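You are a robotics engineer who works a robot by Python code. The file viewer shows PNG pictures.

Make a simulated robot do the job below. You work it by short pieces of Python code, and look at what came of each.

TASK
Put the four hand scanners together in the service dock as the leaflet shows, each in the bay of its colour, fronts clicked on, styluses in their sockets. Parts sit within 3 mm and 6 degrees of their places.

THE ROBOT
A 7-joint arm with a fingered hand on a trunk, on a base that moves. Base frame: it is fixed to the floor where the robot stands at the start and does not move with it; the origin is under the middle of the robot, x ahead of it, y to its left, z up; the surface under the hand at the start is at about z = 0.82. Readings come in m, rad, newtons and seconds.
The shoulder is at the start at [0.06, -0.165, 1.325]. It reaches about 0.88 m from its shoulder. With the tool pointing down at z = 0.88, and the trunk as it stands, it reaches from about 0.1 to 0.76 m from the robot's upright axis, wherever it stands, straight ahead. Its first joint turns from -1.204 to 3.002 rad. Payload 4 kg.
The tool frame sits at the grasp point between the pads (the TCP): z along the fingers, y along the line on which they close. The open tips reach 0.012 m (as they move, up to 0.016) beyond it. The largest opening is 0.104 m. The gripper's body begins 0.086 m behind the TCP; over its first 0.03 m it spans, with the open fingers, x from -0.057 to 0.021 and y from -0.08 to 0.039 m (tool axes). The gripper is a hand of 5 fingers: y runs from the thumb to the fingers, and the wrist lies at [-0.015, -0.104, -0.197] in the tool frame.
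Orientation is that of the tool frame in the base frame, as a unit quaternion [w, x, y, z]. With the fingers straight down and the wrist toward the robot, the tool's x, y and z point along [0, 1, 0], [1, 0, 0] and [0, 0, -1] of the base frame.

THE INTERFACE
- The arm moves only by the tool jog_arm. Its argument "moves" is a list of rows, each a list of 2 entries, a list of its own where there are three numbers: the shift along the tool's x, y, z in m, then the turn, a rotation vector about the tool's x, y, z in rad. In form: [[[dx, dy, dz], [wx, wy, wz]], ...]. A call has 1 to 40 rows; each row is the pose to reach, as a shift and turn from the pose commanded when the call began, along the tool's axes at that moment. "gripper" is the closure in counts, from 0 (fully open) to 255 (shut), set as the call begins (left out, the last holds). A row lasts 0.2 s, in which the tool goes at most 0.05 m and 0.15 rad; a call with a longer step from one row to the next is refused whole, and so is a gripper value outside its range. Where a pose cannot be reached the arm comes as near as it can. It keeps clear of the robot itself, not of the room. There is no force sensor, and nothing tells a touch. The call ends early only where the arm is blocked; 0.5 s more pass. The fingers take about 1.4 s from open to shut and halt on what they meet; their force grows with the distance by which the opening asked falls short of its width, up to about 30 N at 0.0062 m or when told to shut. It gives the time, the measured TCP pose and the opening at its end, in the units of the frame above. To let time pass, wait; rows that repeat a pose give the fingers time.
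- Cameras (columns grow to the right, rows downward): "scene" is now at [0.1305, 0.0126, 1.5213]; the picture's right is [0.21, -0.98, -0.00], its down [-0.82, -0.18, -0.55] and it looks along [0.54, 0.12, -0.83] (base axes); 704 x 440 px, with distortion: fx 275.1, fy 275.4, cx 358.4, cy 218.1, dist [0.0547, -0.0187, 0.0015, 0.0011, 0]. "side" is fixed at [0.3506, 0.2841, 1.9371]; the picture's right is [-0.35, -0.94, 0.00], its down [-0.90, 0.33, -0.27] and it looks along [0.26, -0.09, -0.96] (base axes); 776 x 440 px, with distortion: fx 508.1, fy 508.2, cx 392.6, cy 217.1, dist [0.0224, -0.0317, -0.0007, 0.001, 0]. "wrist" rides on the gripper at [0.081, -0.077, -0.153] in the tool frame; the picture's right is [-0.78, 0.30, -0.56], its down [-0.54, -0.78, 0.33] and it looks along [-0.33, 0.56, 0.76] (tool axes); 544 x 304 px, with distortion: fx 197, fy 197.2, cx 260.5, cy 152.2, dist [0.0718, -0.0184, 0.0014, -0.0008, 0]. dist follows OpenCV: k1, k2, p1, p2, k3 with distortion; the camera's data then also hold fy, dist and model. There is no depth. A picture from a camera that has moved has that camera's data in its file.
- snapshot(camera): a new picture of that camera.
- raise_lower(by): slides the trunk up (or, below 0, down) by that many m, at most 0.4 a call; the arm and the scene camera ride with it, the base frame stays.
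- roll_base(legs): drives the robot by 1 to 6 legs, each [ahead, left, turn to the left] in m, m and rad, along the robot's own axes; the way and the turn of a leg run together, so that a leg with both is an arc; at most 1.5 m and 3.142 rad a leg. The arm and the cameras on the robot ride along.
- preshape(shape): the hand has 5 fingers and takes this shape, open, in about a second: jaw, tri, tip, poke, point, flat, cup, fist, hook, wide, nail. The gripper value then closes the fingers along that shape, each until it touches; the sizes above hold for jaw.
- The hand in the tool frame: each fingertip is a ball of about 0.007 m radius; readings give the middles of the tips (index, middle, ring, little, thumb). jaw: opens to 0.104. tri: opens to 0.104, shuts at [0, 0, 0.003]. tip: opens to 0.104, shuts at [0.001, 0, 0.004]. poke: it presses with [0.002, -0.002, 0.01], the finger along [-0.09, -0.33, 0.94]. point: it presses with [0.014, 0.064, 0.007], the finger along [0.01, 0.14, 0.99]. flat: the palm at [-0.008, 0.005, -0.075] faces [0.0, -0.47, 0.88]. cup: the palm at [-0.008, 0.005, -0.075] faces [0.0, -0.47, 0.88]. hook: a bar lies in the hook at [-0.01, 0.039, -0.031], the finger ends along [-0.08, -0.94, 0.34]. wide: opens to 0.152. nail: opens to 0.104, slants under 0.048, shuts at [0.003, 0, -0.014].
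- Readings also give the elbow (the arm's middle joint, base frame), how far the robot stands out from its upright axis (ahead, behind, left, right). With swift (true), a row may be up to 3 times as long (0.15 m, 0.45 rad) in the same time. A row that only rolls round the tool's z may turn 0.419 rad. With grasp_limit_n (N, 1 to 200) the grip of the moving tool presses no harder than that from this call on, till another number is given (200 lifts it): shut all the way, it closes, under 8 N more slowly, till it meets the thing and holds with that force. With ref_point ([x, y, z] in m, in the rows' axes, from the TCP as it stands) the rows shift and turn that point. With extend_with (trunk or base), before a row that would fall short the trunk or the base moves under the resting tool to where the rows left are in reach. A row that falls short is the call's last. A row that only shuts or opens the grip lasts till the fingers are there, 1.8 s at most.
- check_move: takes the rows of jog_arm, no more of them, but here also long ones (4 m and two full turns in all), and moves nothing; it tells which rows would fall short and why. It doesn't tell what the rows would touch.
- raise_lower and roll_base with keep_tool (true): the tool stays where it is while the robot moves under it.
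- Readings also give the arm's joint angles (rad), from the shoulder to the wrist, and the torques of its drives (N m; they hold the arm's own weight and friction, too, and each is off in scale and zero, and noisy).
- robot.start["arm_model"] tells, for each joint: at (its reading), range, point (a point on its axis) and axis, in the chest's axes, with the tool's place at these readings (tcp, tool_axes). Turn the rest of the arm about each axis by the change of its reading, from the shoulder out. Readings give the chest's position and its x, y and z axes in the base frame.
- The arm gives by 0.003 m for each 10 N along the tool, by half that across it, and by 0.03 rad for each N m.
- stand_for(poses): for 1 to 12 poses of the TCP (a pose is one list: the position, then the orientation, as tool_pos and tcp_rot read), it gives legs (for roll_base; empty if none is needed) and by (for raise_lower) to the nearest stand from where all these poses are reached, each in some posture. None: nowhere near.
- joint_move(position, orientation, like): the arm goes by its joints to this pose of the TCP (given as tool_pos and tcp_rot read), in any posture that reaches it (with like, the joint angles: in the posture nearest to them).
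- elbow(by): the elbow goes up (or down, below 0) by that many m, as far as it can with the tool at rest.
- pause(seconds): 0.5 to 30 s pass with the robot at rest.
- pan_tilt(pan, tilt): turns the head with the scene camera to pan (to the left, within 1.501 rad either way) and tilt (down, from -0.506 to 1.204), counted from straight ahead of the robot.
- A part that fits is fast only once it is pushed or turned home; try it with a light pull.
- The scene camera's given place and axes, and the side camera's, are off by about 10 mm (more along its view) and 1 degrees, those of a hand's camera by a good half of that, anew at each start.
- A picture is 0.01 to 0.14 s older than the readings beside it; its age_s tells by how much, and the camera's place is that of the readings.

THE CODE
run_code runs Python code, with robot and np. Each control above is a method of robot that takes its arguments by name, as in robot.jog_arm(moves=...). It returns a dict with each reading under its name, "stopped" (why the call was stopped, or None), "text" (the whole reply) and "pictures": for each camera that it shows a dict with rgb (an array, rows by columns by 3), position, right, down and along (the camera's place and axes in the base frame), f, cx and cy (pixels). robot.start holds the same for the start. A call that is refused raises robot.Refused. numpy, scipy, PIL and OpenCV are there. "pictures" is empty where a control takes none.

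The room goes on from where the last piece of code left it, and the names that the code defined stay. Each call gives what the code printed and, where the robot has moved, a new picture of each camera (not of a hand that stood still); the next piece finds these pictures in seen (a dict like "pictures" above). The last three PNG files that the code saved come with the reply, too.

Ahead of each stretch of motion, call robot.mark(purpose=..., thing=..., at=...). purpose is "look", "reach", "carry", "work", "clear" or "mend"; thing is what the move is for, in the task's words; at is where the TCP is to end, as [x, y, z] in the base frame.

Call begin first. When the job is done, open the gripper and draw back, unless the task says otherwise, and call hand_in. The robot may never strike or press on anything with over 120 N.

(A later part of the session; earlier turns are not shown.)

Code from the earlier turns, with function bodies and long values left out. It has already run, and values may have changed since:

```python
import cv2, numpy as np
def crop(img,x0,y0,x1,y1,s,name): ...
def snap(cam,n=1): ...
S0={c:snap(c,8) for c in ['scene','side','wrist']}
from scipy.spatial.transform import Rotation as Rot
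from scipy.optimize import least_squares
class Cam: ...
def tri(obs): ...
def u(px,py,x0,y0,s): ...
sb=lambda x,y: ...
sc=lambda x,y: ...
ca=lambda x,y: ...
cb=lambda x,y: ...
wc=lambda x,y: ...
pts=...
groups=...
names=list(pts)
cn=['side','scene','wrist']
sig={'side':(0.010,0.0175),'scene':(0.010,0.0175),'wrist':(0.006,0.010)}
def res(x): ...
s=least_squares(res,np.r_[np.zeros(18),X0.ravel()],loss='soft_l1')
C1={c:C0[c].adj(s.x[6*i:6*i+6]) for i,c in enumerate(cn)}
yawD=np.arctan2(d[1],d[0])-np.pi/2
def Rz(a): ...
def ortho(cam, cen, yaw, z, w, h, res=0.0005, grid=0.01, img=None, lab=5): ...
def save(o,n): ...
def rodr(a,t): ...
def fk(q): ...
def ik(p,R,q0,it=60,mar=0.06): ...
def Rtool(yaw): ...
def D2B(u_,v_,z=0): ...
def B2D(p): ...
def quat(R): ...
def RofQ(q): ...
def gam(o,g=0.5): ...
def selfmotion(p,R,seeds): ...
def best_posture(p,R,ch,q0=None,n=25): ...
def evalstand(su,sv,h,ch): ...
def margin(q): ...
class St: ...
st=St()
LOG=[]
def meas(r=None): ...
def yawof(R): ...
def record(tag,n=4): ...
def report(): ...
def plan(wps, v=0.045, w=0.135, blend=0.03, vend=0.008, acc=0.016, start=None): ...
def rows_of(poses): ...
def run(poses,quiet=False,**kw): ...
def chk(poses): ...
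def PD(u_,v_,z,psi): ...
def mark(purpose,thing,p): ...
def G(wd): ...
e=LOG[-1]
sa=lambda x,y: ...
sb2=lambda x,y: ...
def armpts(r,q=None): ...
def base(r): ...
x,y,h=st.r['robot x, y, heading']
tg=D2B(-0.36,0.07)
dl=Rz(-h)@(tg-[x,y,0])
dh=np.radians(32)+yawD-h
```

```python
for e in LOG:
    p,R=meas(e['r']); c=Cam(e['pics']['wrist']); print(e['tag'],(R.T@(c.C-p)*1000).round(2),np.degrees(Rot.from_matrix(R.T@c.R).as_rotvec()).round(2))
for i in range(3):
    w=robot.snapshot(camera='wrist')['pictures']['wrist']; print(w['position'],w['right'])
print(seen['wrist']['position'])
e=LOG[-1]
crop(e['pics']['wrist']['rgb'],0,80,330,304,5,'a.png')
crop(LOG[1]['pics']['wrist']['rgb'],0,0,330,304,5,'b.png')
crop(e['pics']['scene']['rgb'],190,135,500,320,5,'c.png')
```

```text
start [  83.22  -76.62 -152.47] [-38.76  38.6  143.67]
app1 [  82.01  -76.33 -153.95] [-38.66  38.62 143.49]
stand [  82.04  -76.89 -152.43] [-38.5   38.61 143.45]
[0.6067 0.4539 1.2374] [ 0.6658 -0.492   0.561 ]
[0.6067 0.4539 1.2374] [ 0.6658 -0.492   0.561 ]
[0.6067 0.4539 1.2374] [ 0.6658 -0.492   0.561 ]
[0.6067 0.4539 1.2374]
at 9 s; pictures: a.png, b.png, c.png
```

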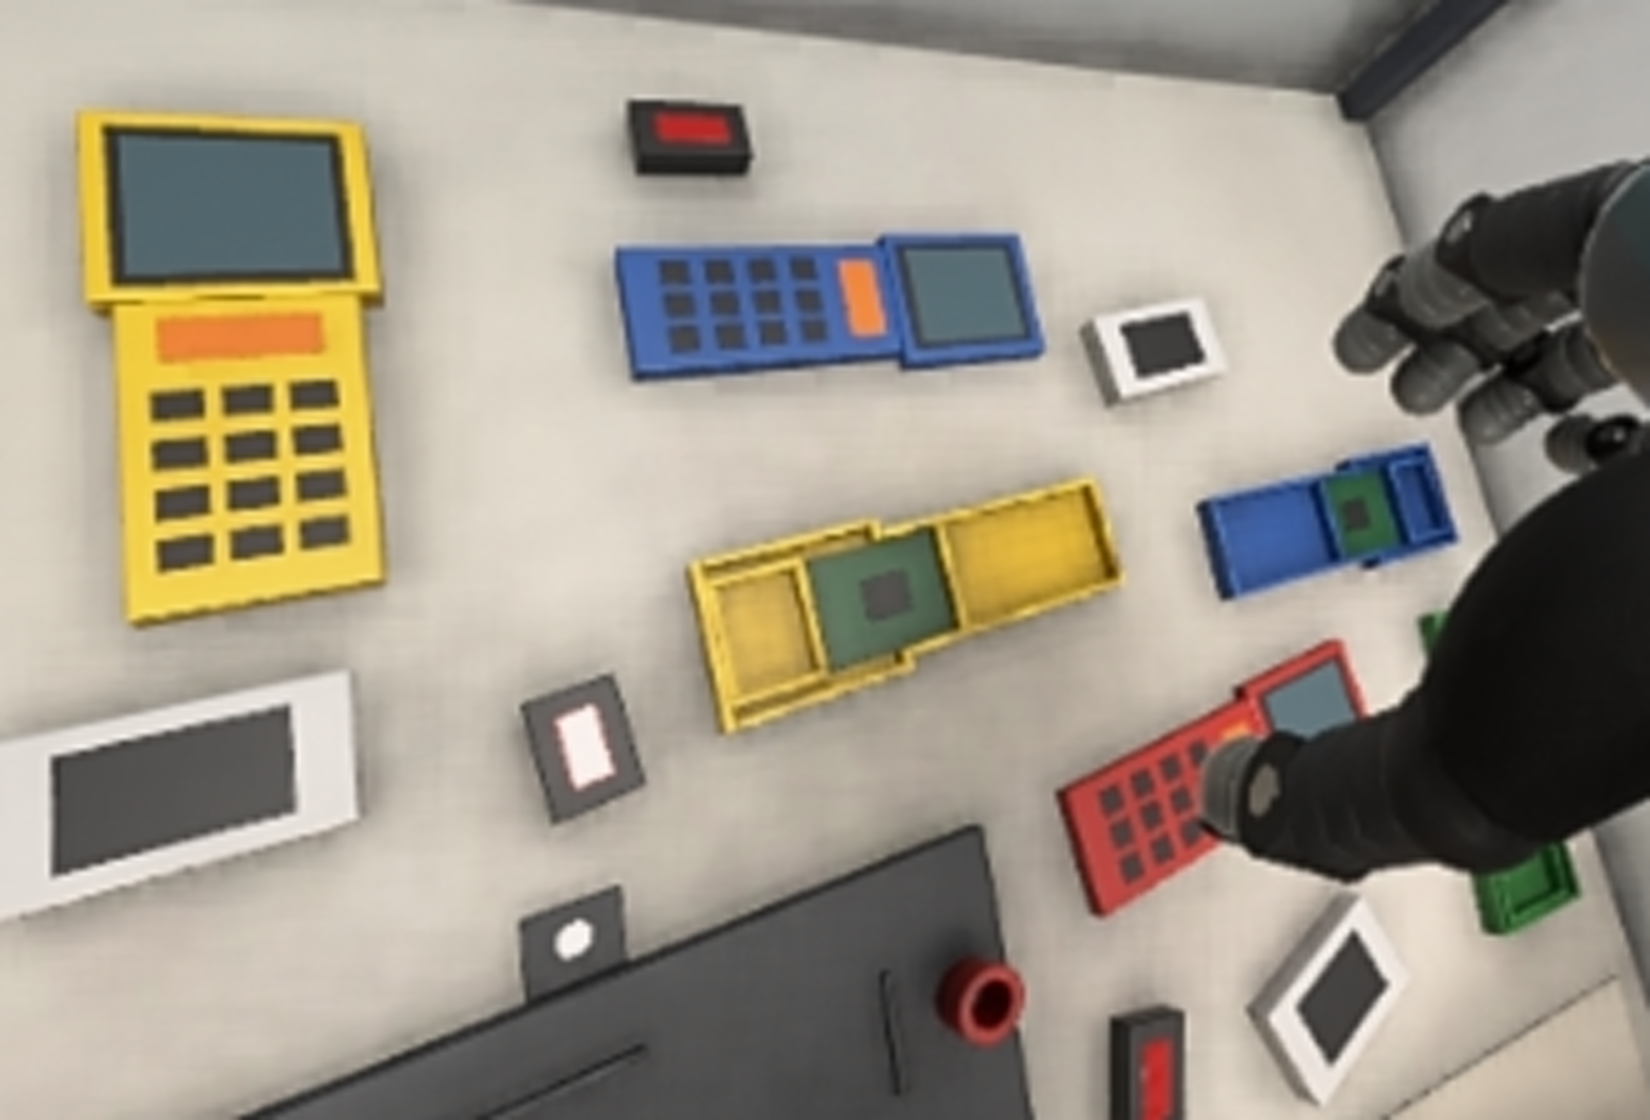

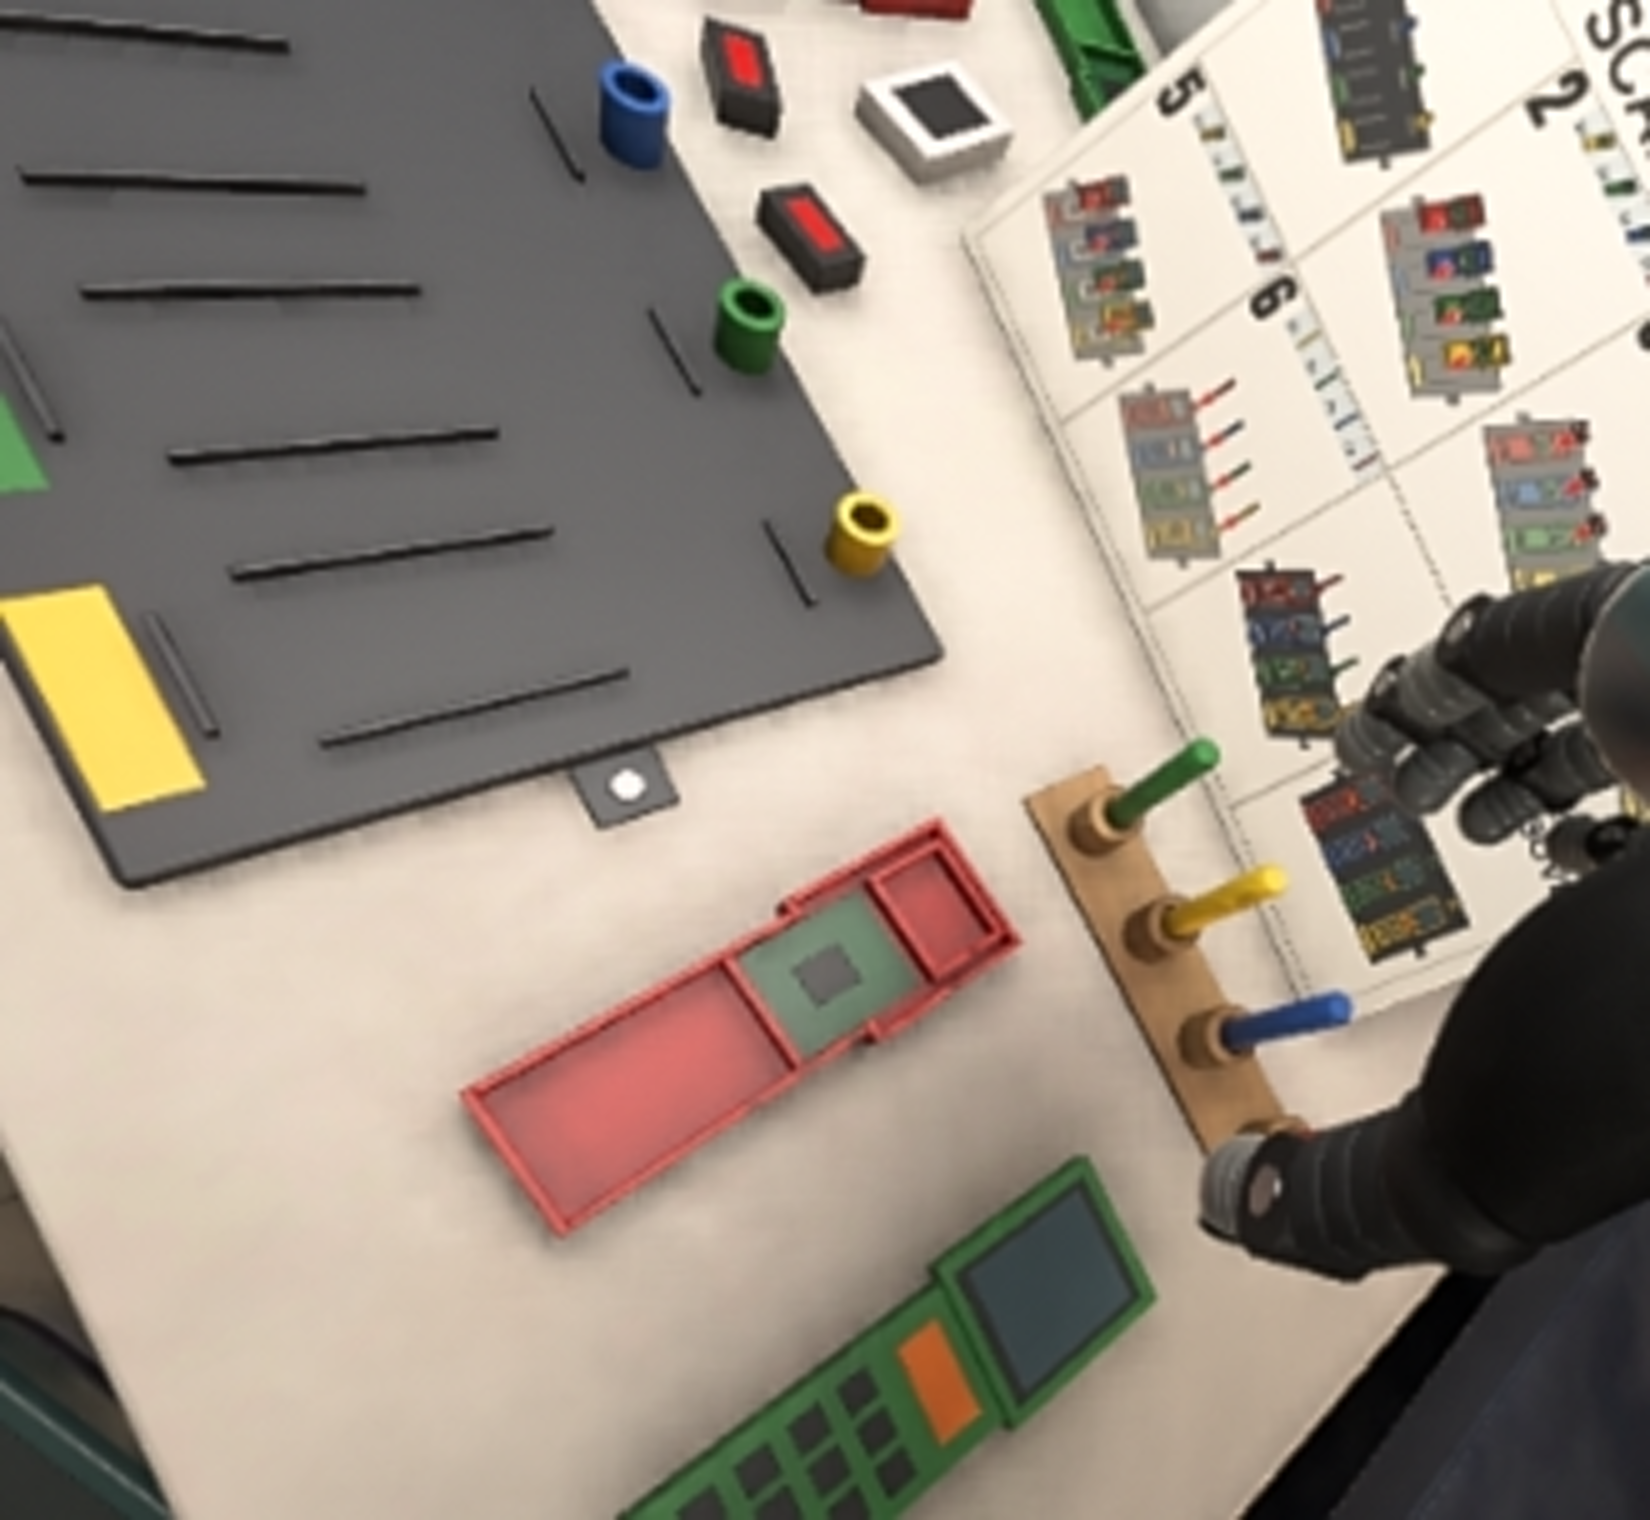

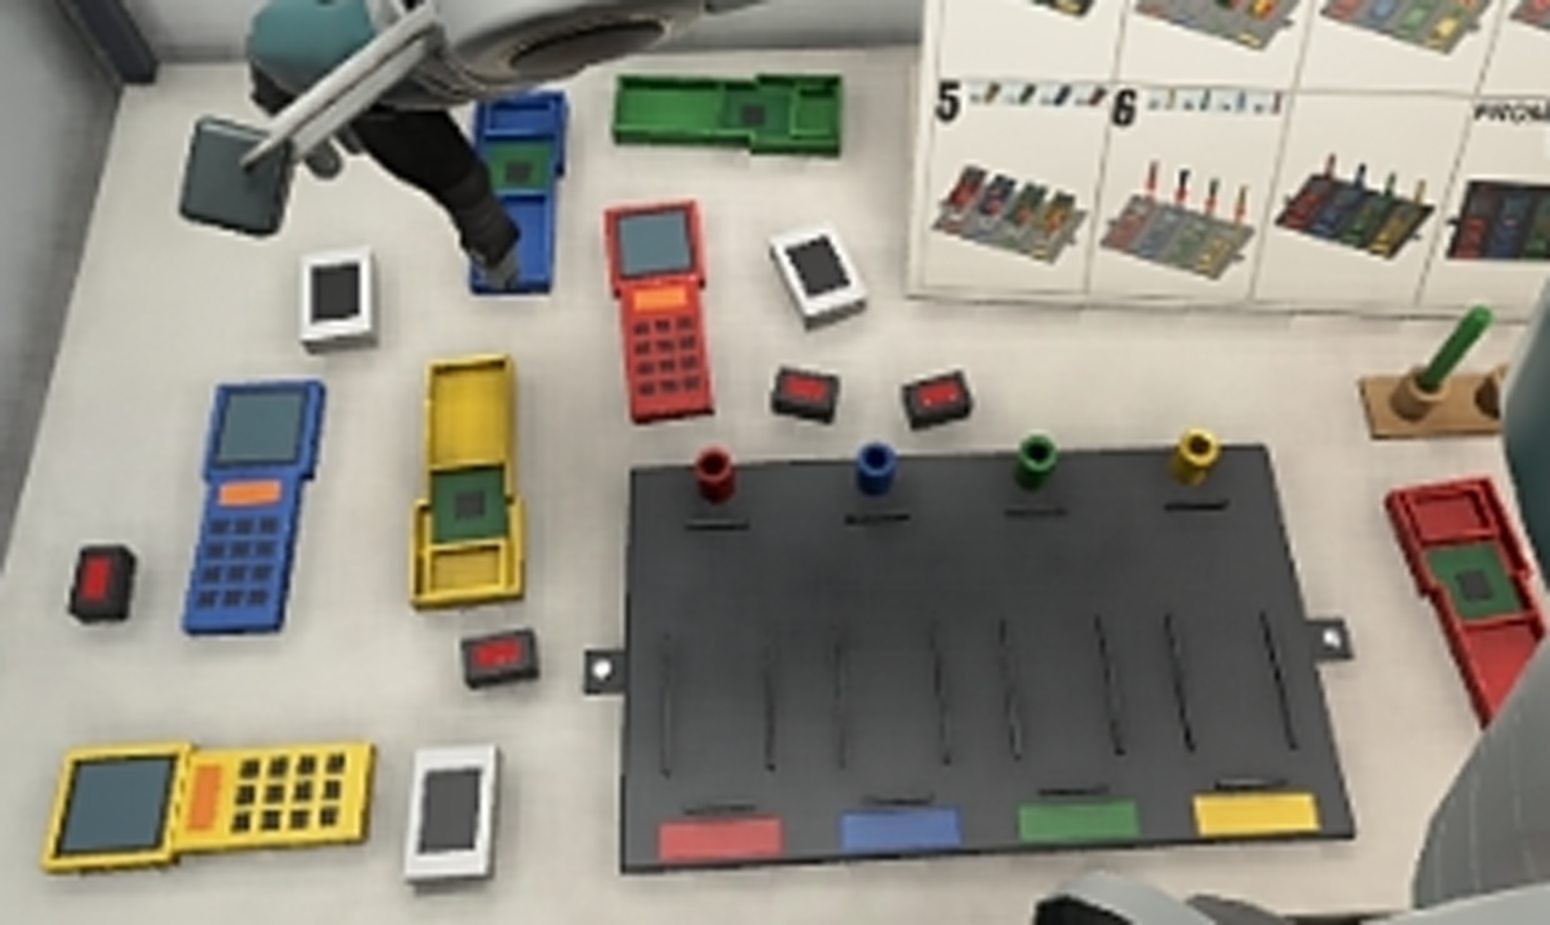

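```python
w2=lambda x,y:u(x,y,0,80,5); w1=lambda x,y:u(x,y,0,0,5); s2=lambda x,y:u(x,y,190,135,5)
OBS=[(0,c,k,uv) for k,o in pts.items() for c,uv in o.items()]
OBS+=[(2,'wrist',k,w2(*v)) for k,v in dict(chipY=(887,592),chipB=(1354,513),orY=(241,336),orB=(862,298),screwL=(574,939),sockR=(990,1000)).items()]
OBS+=[(1,'wrist',k,w1(*v)) for k,v in dict(screwR=(626,785),chipR=(827,974),orG=(939,1381),sockB=(635,85),sockG=(752,301),sockY=(868,514),styG=(1203,752),styY=(1270,881),styB=(1335,1007),dockFR=(942,654),leafBL=(962,235)).items()]
OBS+=[(2,'scene',k,s2(*v)) for k,v in dict(screwL=(602,668),screwR=(1332,637),sockR=(714,463),sockB=(876,457),sockG=(1037,450),sockY=(1197,443),chipR=(1474,584),chipY=(470,505),chipB=(517,172),chipG=(750,113),orR=(660,297),orB=(250,492),orY=(204,797),styG=(1479,315),dockFR=(1266,446),leafBL=(907,295)).items()]
RAW={(i,c):Cam(LOG[i]['pics'][c]) for i in range(3) for c in cn}
def res(x):
    cams={k:v.adj(x[6*cn.index(k[1]):6*cn.index(k[1])+6]) for k,v in RAW.items()}
    X=x[18:].reshape(-1,3); r=[]
    for i,c,k,uv in OBS: r+=list((cams[i,c].proj(X[names.index(k)])-uv)/0.35)
    for i,c in enumerate(cn):
        r+=list(x[6*i:6*i+3]/(sig[c][0]*np.array([1,1,1.5])))+list(x[6*i+3:6*i+6]/sig[c][1])
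    for g in groups.values():
        z=np.array([X[names.index(k),2] for k in g]); r+=list((z-z.mean())/0.0003)
    return np.array(r)
s=least_squares(res,s.x,loss='soft_l1'); print(s.cost); print(np.round(s.x[:18].reshape(3,6),4))
cov=np.linalg.inv(s.jac.T@s.jac); print(np.sqrt(np.diag(cov))[:21].round(4))
CAL={c:s.x[6*i:6*i+6].copy() for i,c in enumerate(cn)}
XX=dict(zip(names,s.x[18:].reshape(-1,3)))
for k in names: print(k,np.round(XX[k],4),[tuple(np.round(RAW[i,c].adj(CAL[c]).proj(XX[k])-uv,1).tolist()) for i,c,kk,uv in OBS if kk==k])
```

```text
32.499778060566804
[[ 0.0003 -0.0001 -0.0096  0.0168  0.0167  0.0105]
 [-0.0083 -0.0006  0.0045  0.027   0.0284  0.0075]
 [-0.005   0.0003  0.0001 -0.0103  0.0018 -0.0095]]
[0.0046 0.0055 0.006  0.005  0.0037 0.0012 0.0023 0.0034 0.0053 0.0031
 0.0027 0.0013 0.0036 0.0018 0.0047 0.0035 0.0035 0.0017 0.0007 0.001
 0.0059]
screwL [0.5975 0.4165 0.824 ] [(0.4, 0.0), (-0.2, -0.1), (-0.1, -0.1), (0.1, -0.1)]
screwR [0.4827 0.0402 0.824 ] [(-0.2, -0.1), (0.2, -0.3), (-0.0, 0.4), (-0.1, 0.0), (-0.2, -0.1)]
sockR [0.6775 0.3282 0.8565] [(-0.2, 0.0), (0.1, 0.2), (0.3, 0.2), (-0.3, 0.2)]
sockB [0.651  0.242  0.8566] [(-0.1, -0.0), (-0.0, 0.1), (0.4, 0.0), (-0.3, -0.1), (-0.0, 0.1)]
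sockG [0.6248 0.1558 0.8565] [(0.1, -0.2), (-0.1, -0.0), (-0.1, -0.5), (0.1, 0.3), (0.1, 0.3)]
sockY [0.5988 0.0699 0.8565] [(0.0, -0.1), (0.0, -0.3), (-0.2, -0.2), (0.1, 0.4), (0.1, 0.4)]
chipR [ 0.4829 -0.0482  0.8258] [(0.1, 0.2), (-0.0, 0.3), (0.2, -0.2), (-0.0, -0.1), (0.1, 0.1)]
chipY [0.7145 0.4621 0.8258] [(-0.2, 0.0), (0.5, -0.2), (-0.2, 0.3), (-0.3, -0.2)]
chipB [0.9352 0.3813 0.8258] [(-0.1, 0.1), (0.3, 0.8), (0.2, -0.1), (-0.1, -0.0)]
chipG [0.9326 0.2232 0.8258] [(-0.0, -0.1), (-0.2, -0.0), (0.3, 0.1)]
orG [ 0.4214 -0.1671  0.8326] [(0.7, 0.1), (-0.0, -0.0), (0.1, -0.2), (-0.2, -0.1)]
orR [0.8079 0.3225 0.8326] [(0.2, -0.1), (-0.2, -0.1), (-0.1, 0.1)]
orB [0.7582 0.5728 0.8326] [(0.2, -0.1), (-0.1, 0.1), (0.1, -0.1), (-0.0, 0.0)]
orY [0.5973 0.6176 0.8326] [(-0.1, 0.1), (0.1, -0.0), (0.0, -0.1), (0.2, -0.0)]
styG [ 0.5947 -0.0753  0.9212] [(-0.1, 0.1), (0.1, -0.1), (0.0, -0.2), (0.0, 0.2), (-0.1, 0.0)]
styY [ 0.58   -0.1238  0.9212] [(-0.0, -0.0), (-0.0, -0.1), (0.0, 0.2), (-0.0, -0.1)]
styB [ 0.5654 -0.1713  0.9212] [(0.0, 0.1), (0.2, 0.1), (-0.3, -0.1), (0.2, 0.0)]
styR [ 0.5505 -0.2198  0.9212] [(0.1, 0.2), (-0.1, 0.2), (0.3, -0.3)]
dockFR [0.5978 0.0187 0.8272] [(-0.0, 0.3), (0.1, -0.4), (0.0, 0.6), (-0.0, -0.1), (-0.2, -0.4)]
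leafBL [0.7652 0.1759 0.8235] [(-0.0, -0.3), (-0.3, 0.0), (-0.1, 0.5), (0.1, -0.6), (0.3, -0.0)]
leafTL [0.9037 0.123  1.0839] [(0.1, -0.0), (-0.2, -0.1)]
leafTR [ 0.7474 -0.2675  1.084 ] [(-0.3, 0.0), (0.2, -0.0), (-0.0, 0.1)]
leafBR [ 0.6092 -0.2142  0.8235] [(-0.1, -0.7), (-0.3, 0.6)]
at 9 s; pictures: none, as the robot has not moved
```

```python
d=XX['sockR']-XX['sockY']; yawD=np.arctan2(d[1],d[0])-np.pi/2; OD=(XX['screwL']+XX['screwR'])/2; print(np.degrees(yawD),OD)
def cam(i,c): return Cam(LOG[i]['pics'][c]).adj(CAL[c])
o=[ortho(cam(1,'wrist'),D2B(0.01,-0.28),yawD+np.radians(6),0.832,0.09,0.18,res=0.0002,grid=0.005,lab=2),
ortho(cam(2,'wrist'),D2B(0.115,0.274),yawD+np.radians(182),0.832,0.09,0.18,res=0.0002,grid=0.005,lab=2),
ortho(cam(2,'wrist'),D2B(-0.06,0.388),yawD+np.radians(92),0.832,0.09,0.18,res=0.0002,grid=0.005,lab=2)]
save(np.hstack(o),'a.png')
o=[ortho(cam(2,'wrist'),D2B(-0.072,0.268),yawD,0.838,0.07,0.09,res=0.0002,grid=0.005,lab=2),
ortho(cam(2,'wrist'),D2B(0.007,0.25),yawD+np.radians(97),0.838,0.07,0.09,res=0.0002,grid=0.005,lab=2),
ortho(cam(2,'wrist'),D2B(0.062,0.462),yawD,0.838,0.07,0.09,res=0.0002,grid=0.005,lab=2),
ortho(cam(2,'wrist'),D2B(0.14,0.135),yawD,0.8565,0.07,0.09,res=0.0002,grid=0.005,lab=2)]
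save(np.hstack(o),'b.png')
save(gam(ortho(cam(1,'wrist'),D2B(0.0,-0.11),yawD,0.830,0.22,0.27,res=0.0002,grid=0.005,lab=2),0.7),'c.png')
```

```text
-16.932926900823905 [0.54010755 0.22831728 0.82400739]
at 9 s; pictures: a.png, b.png, c.png
```

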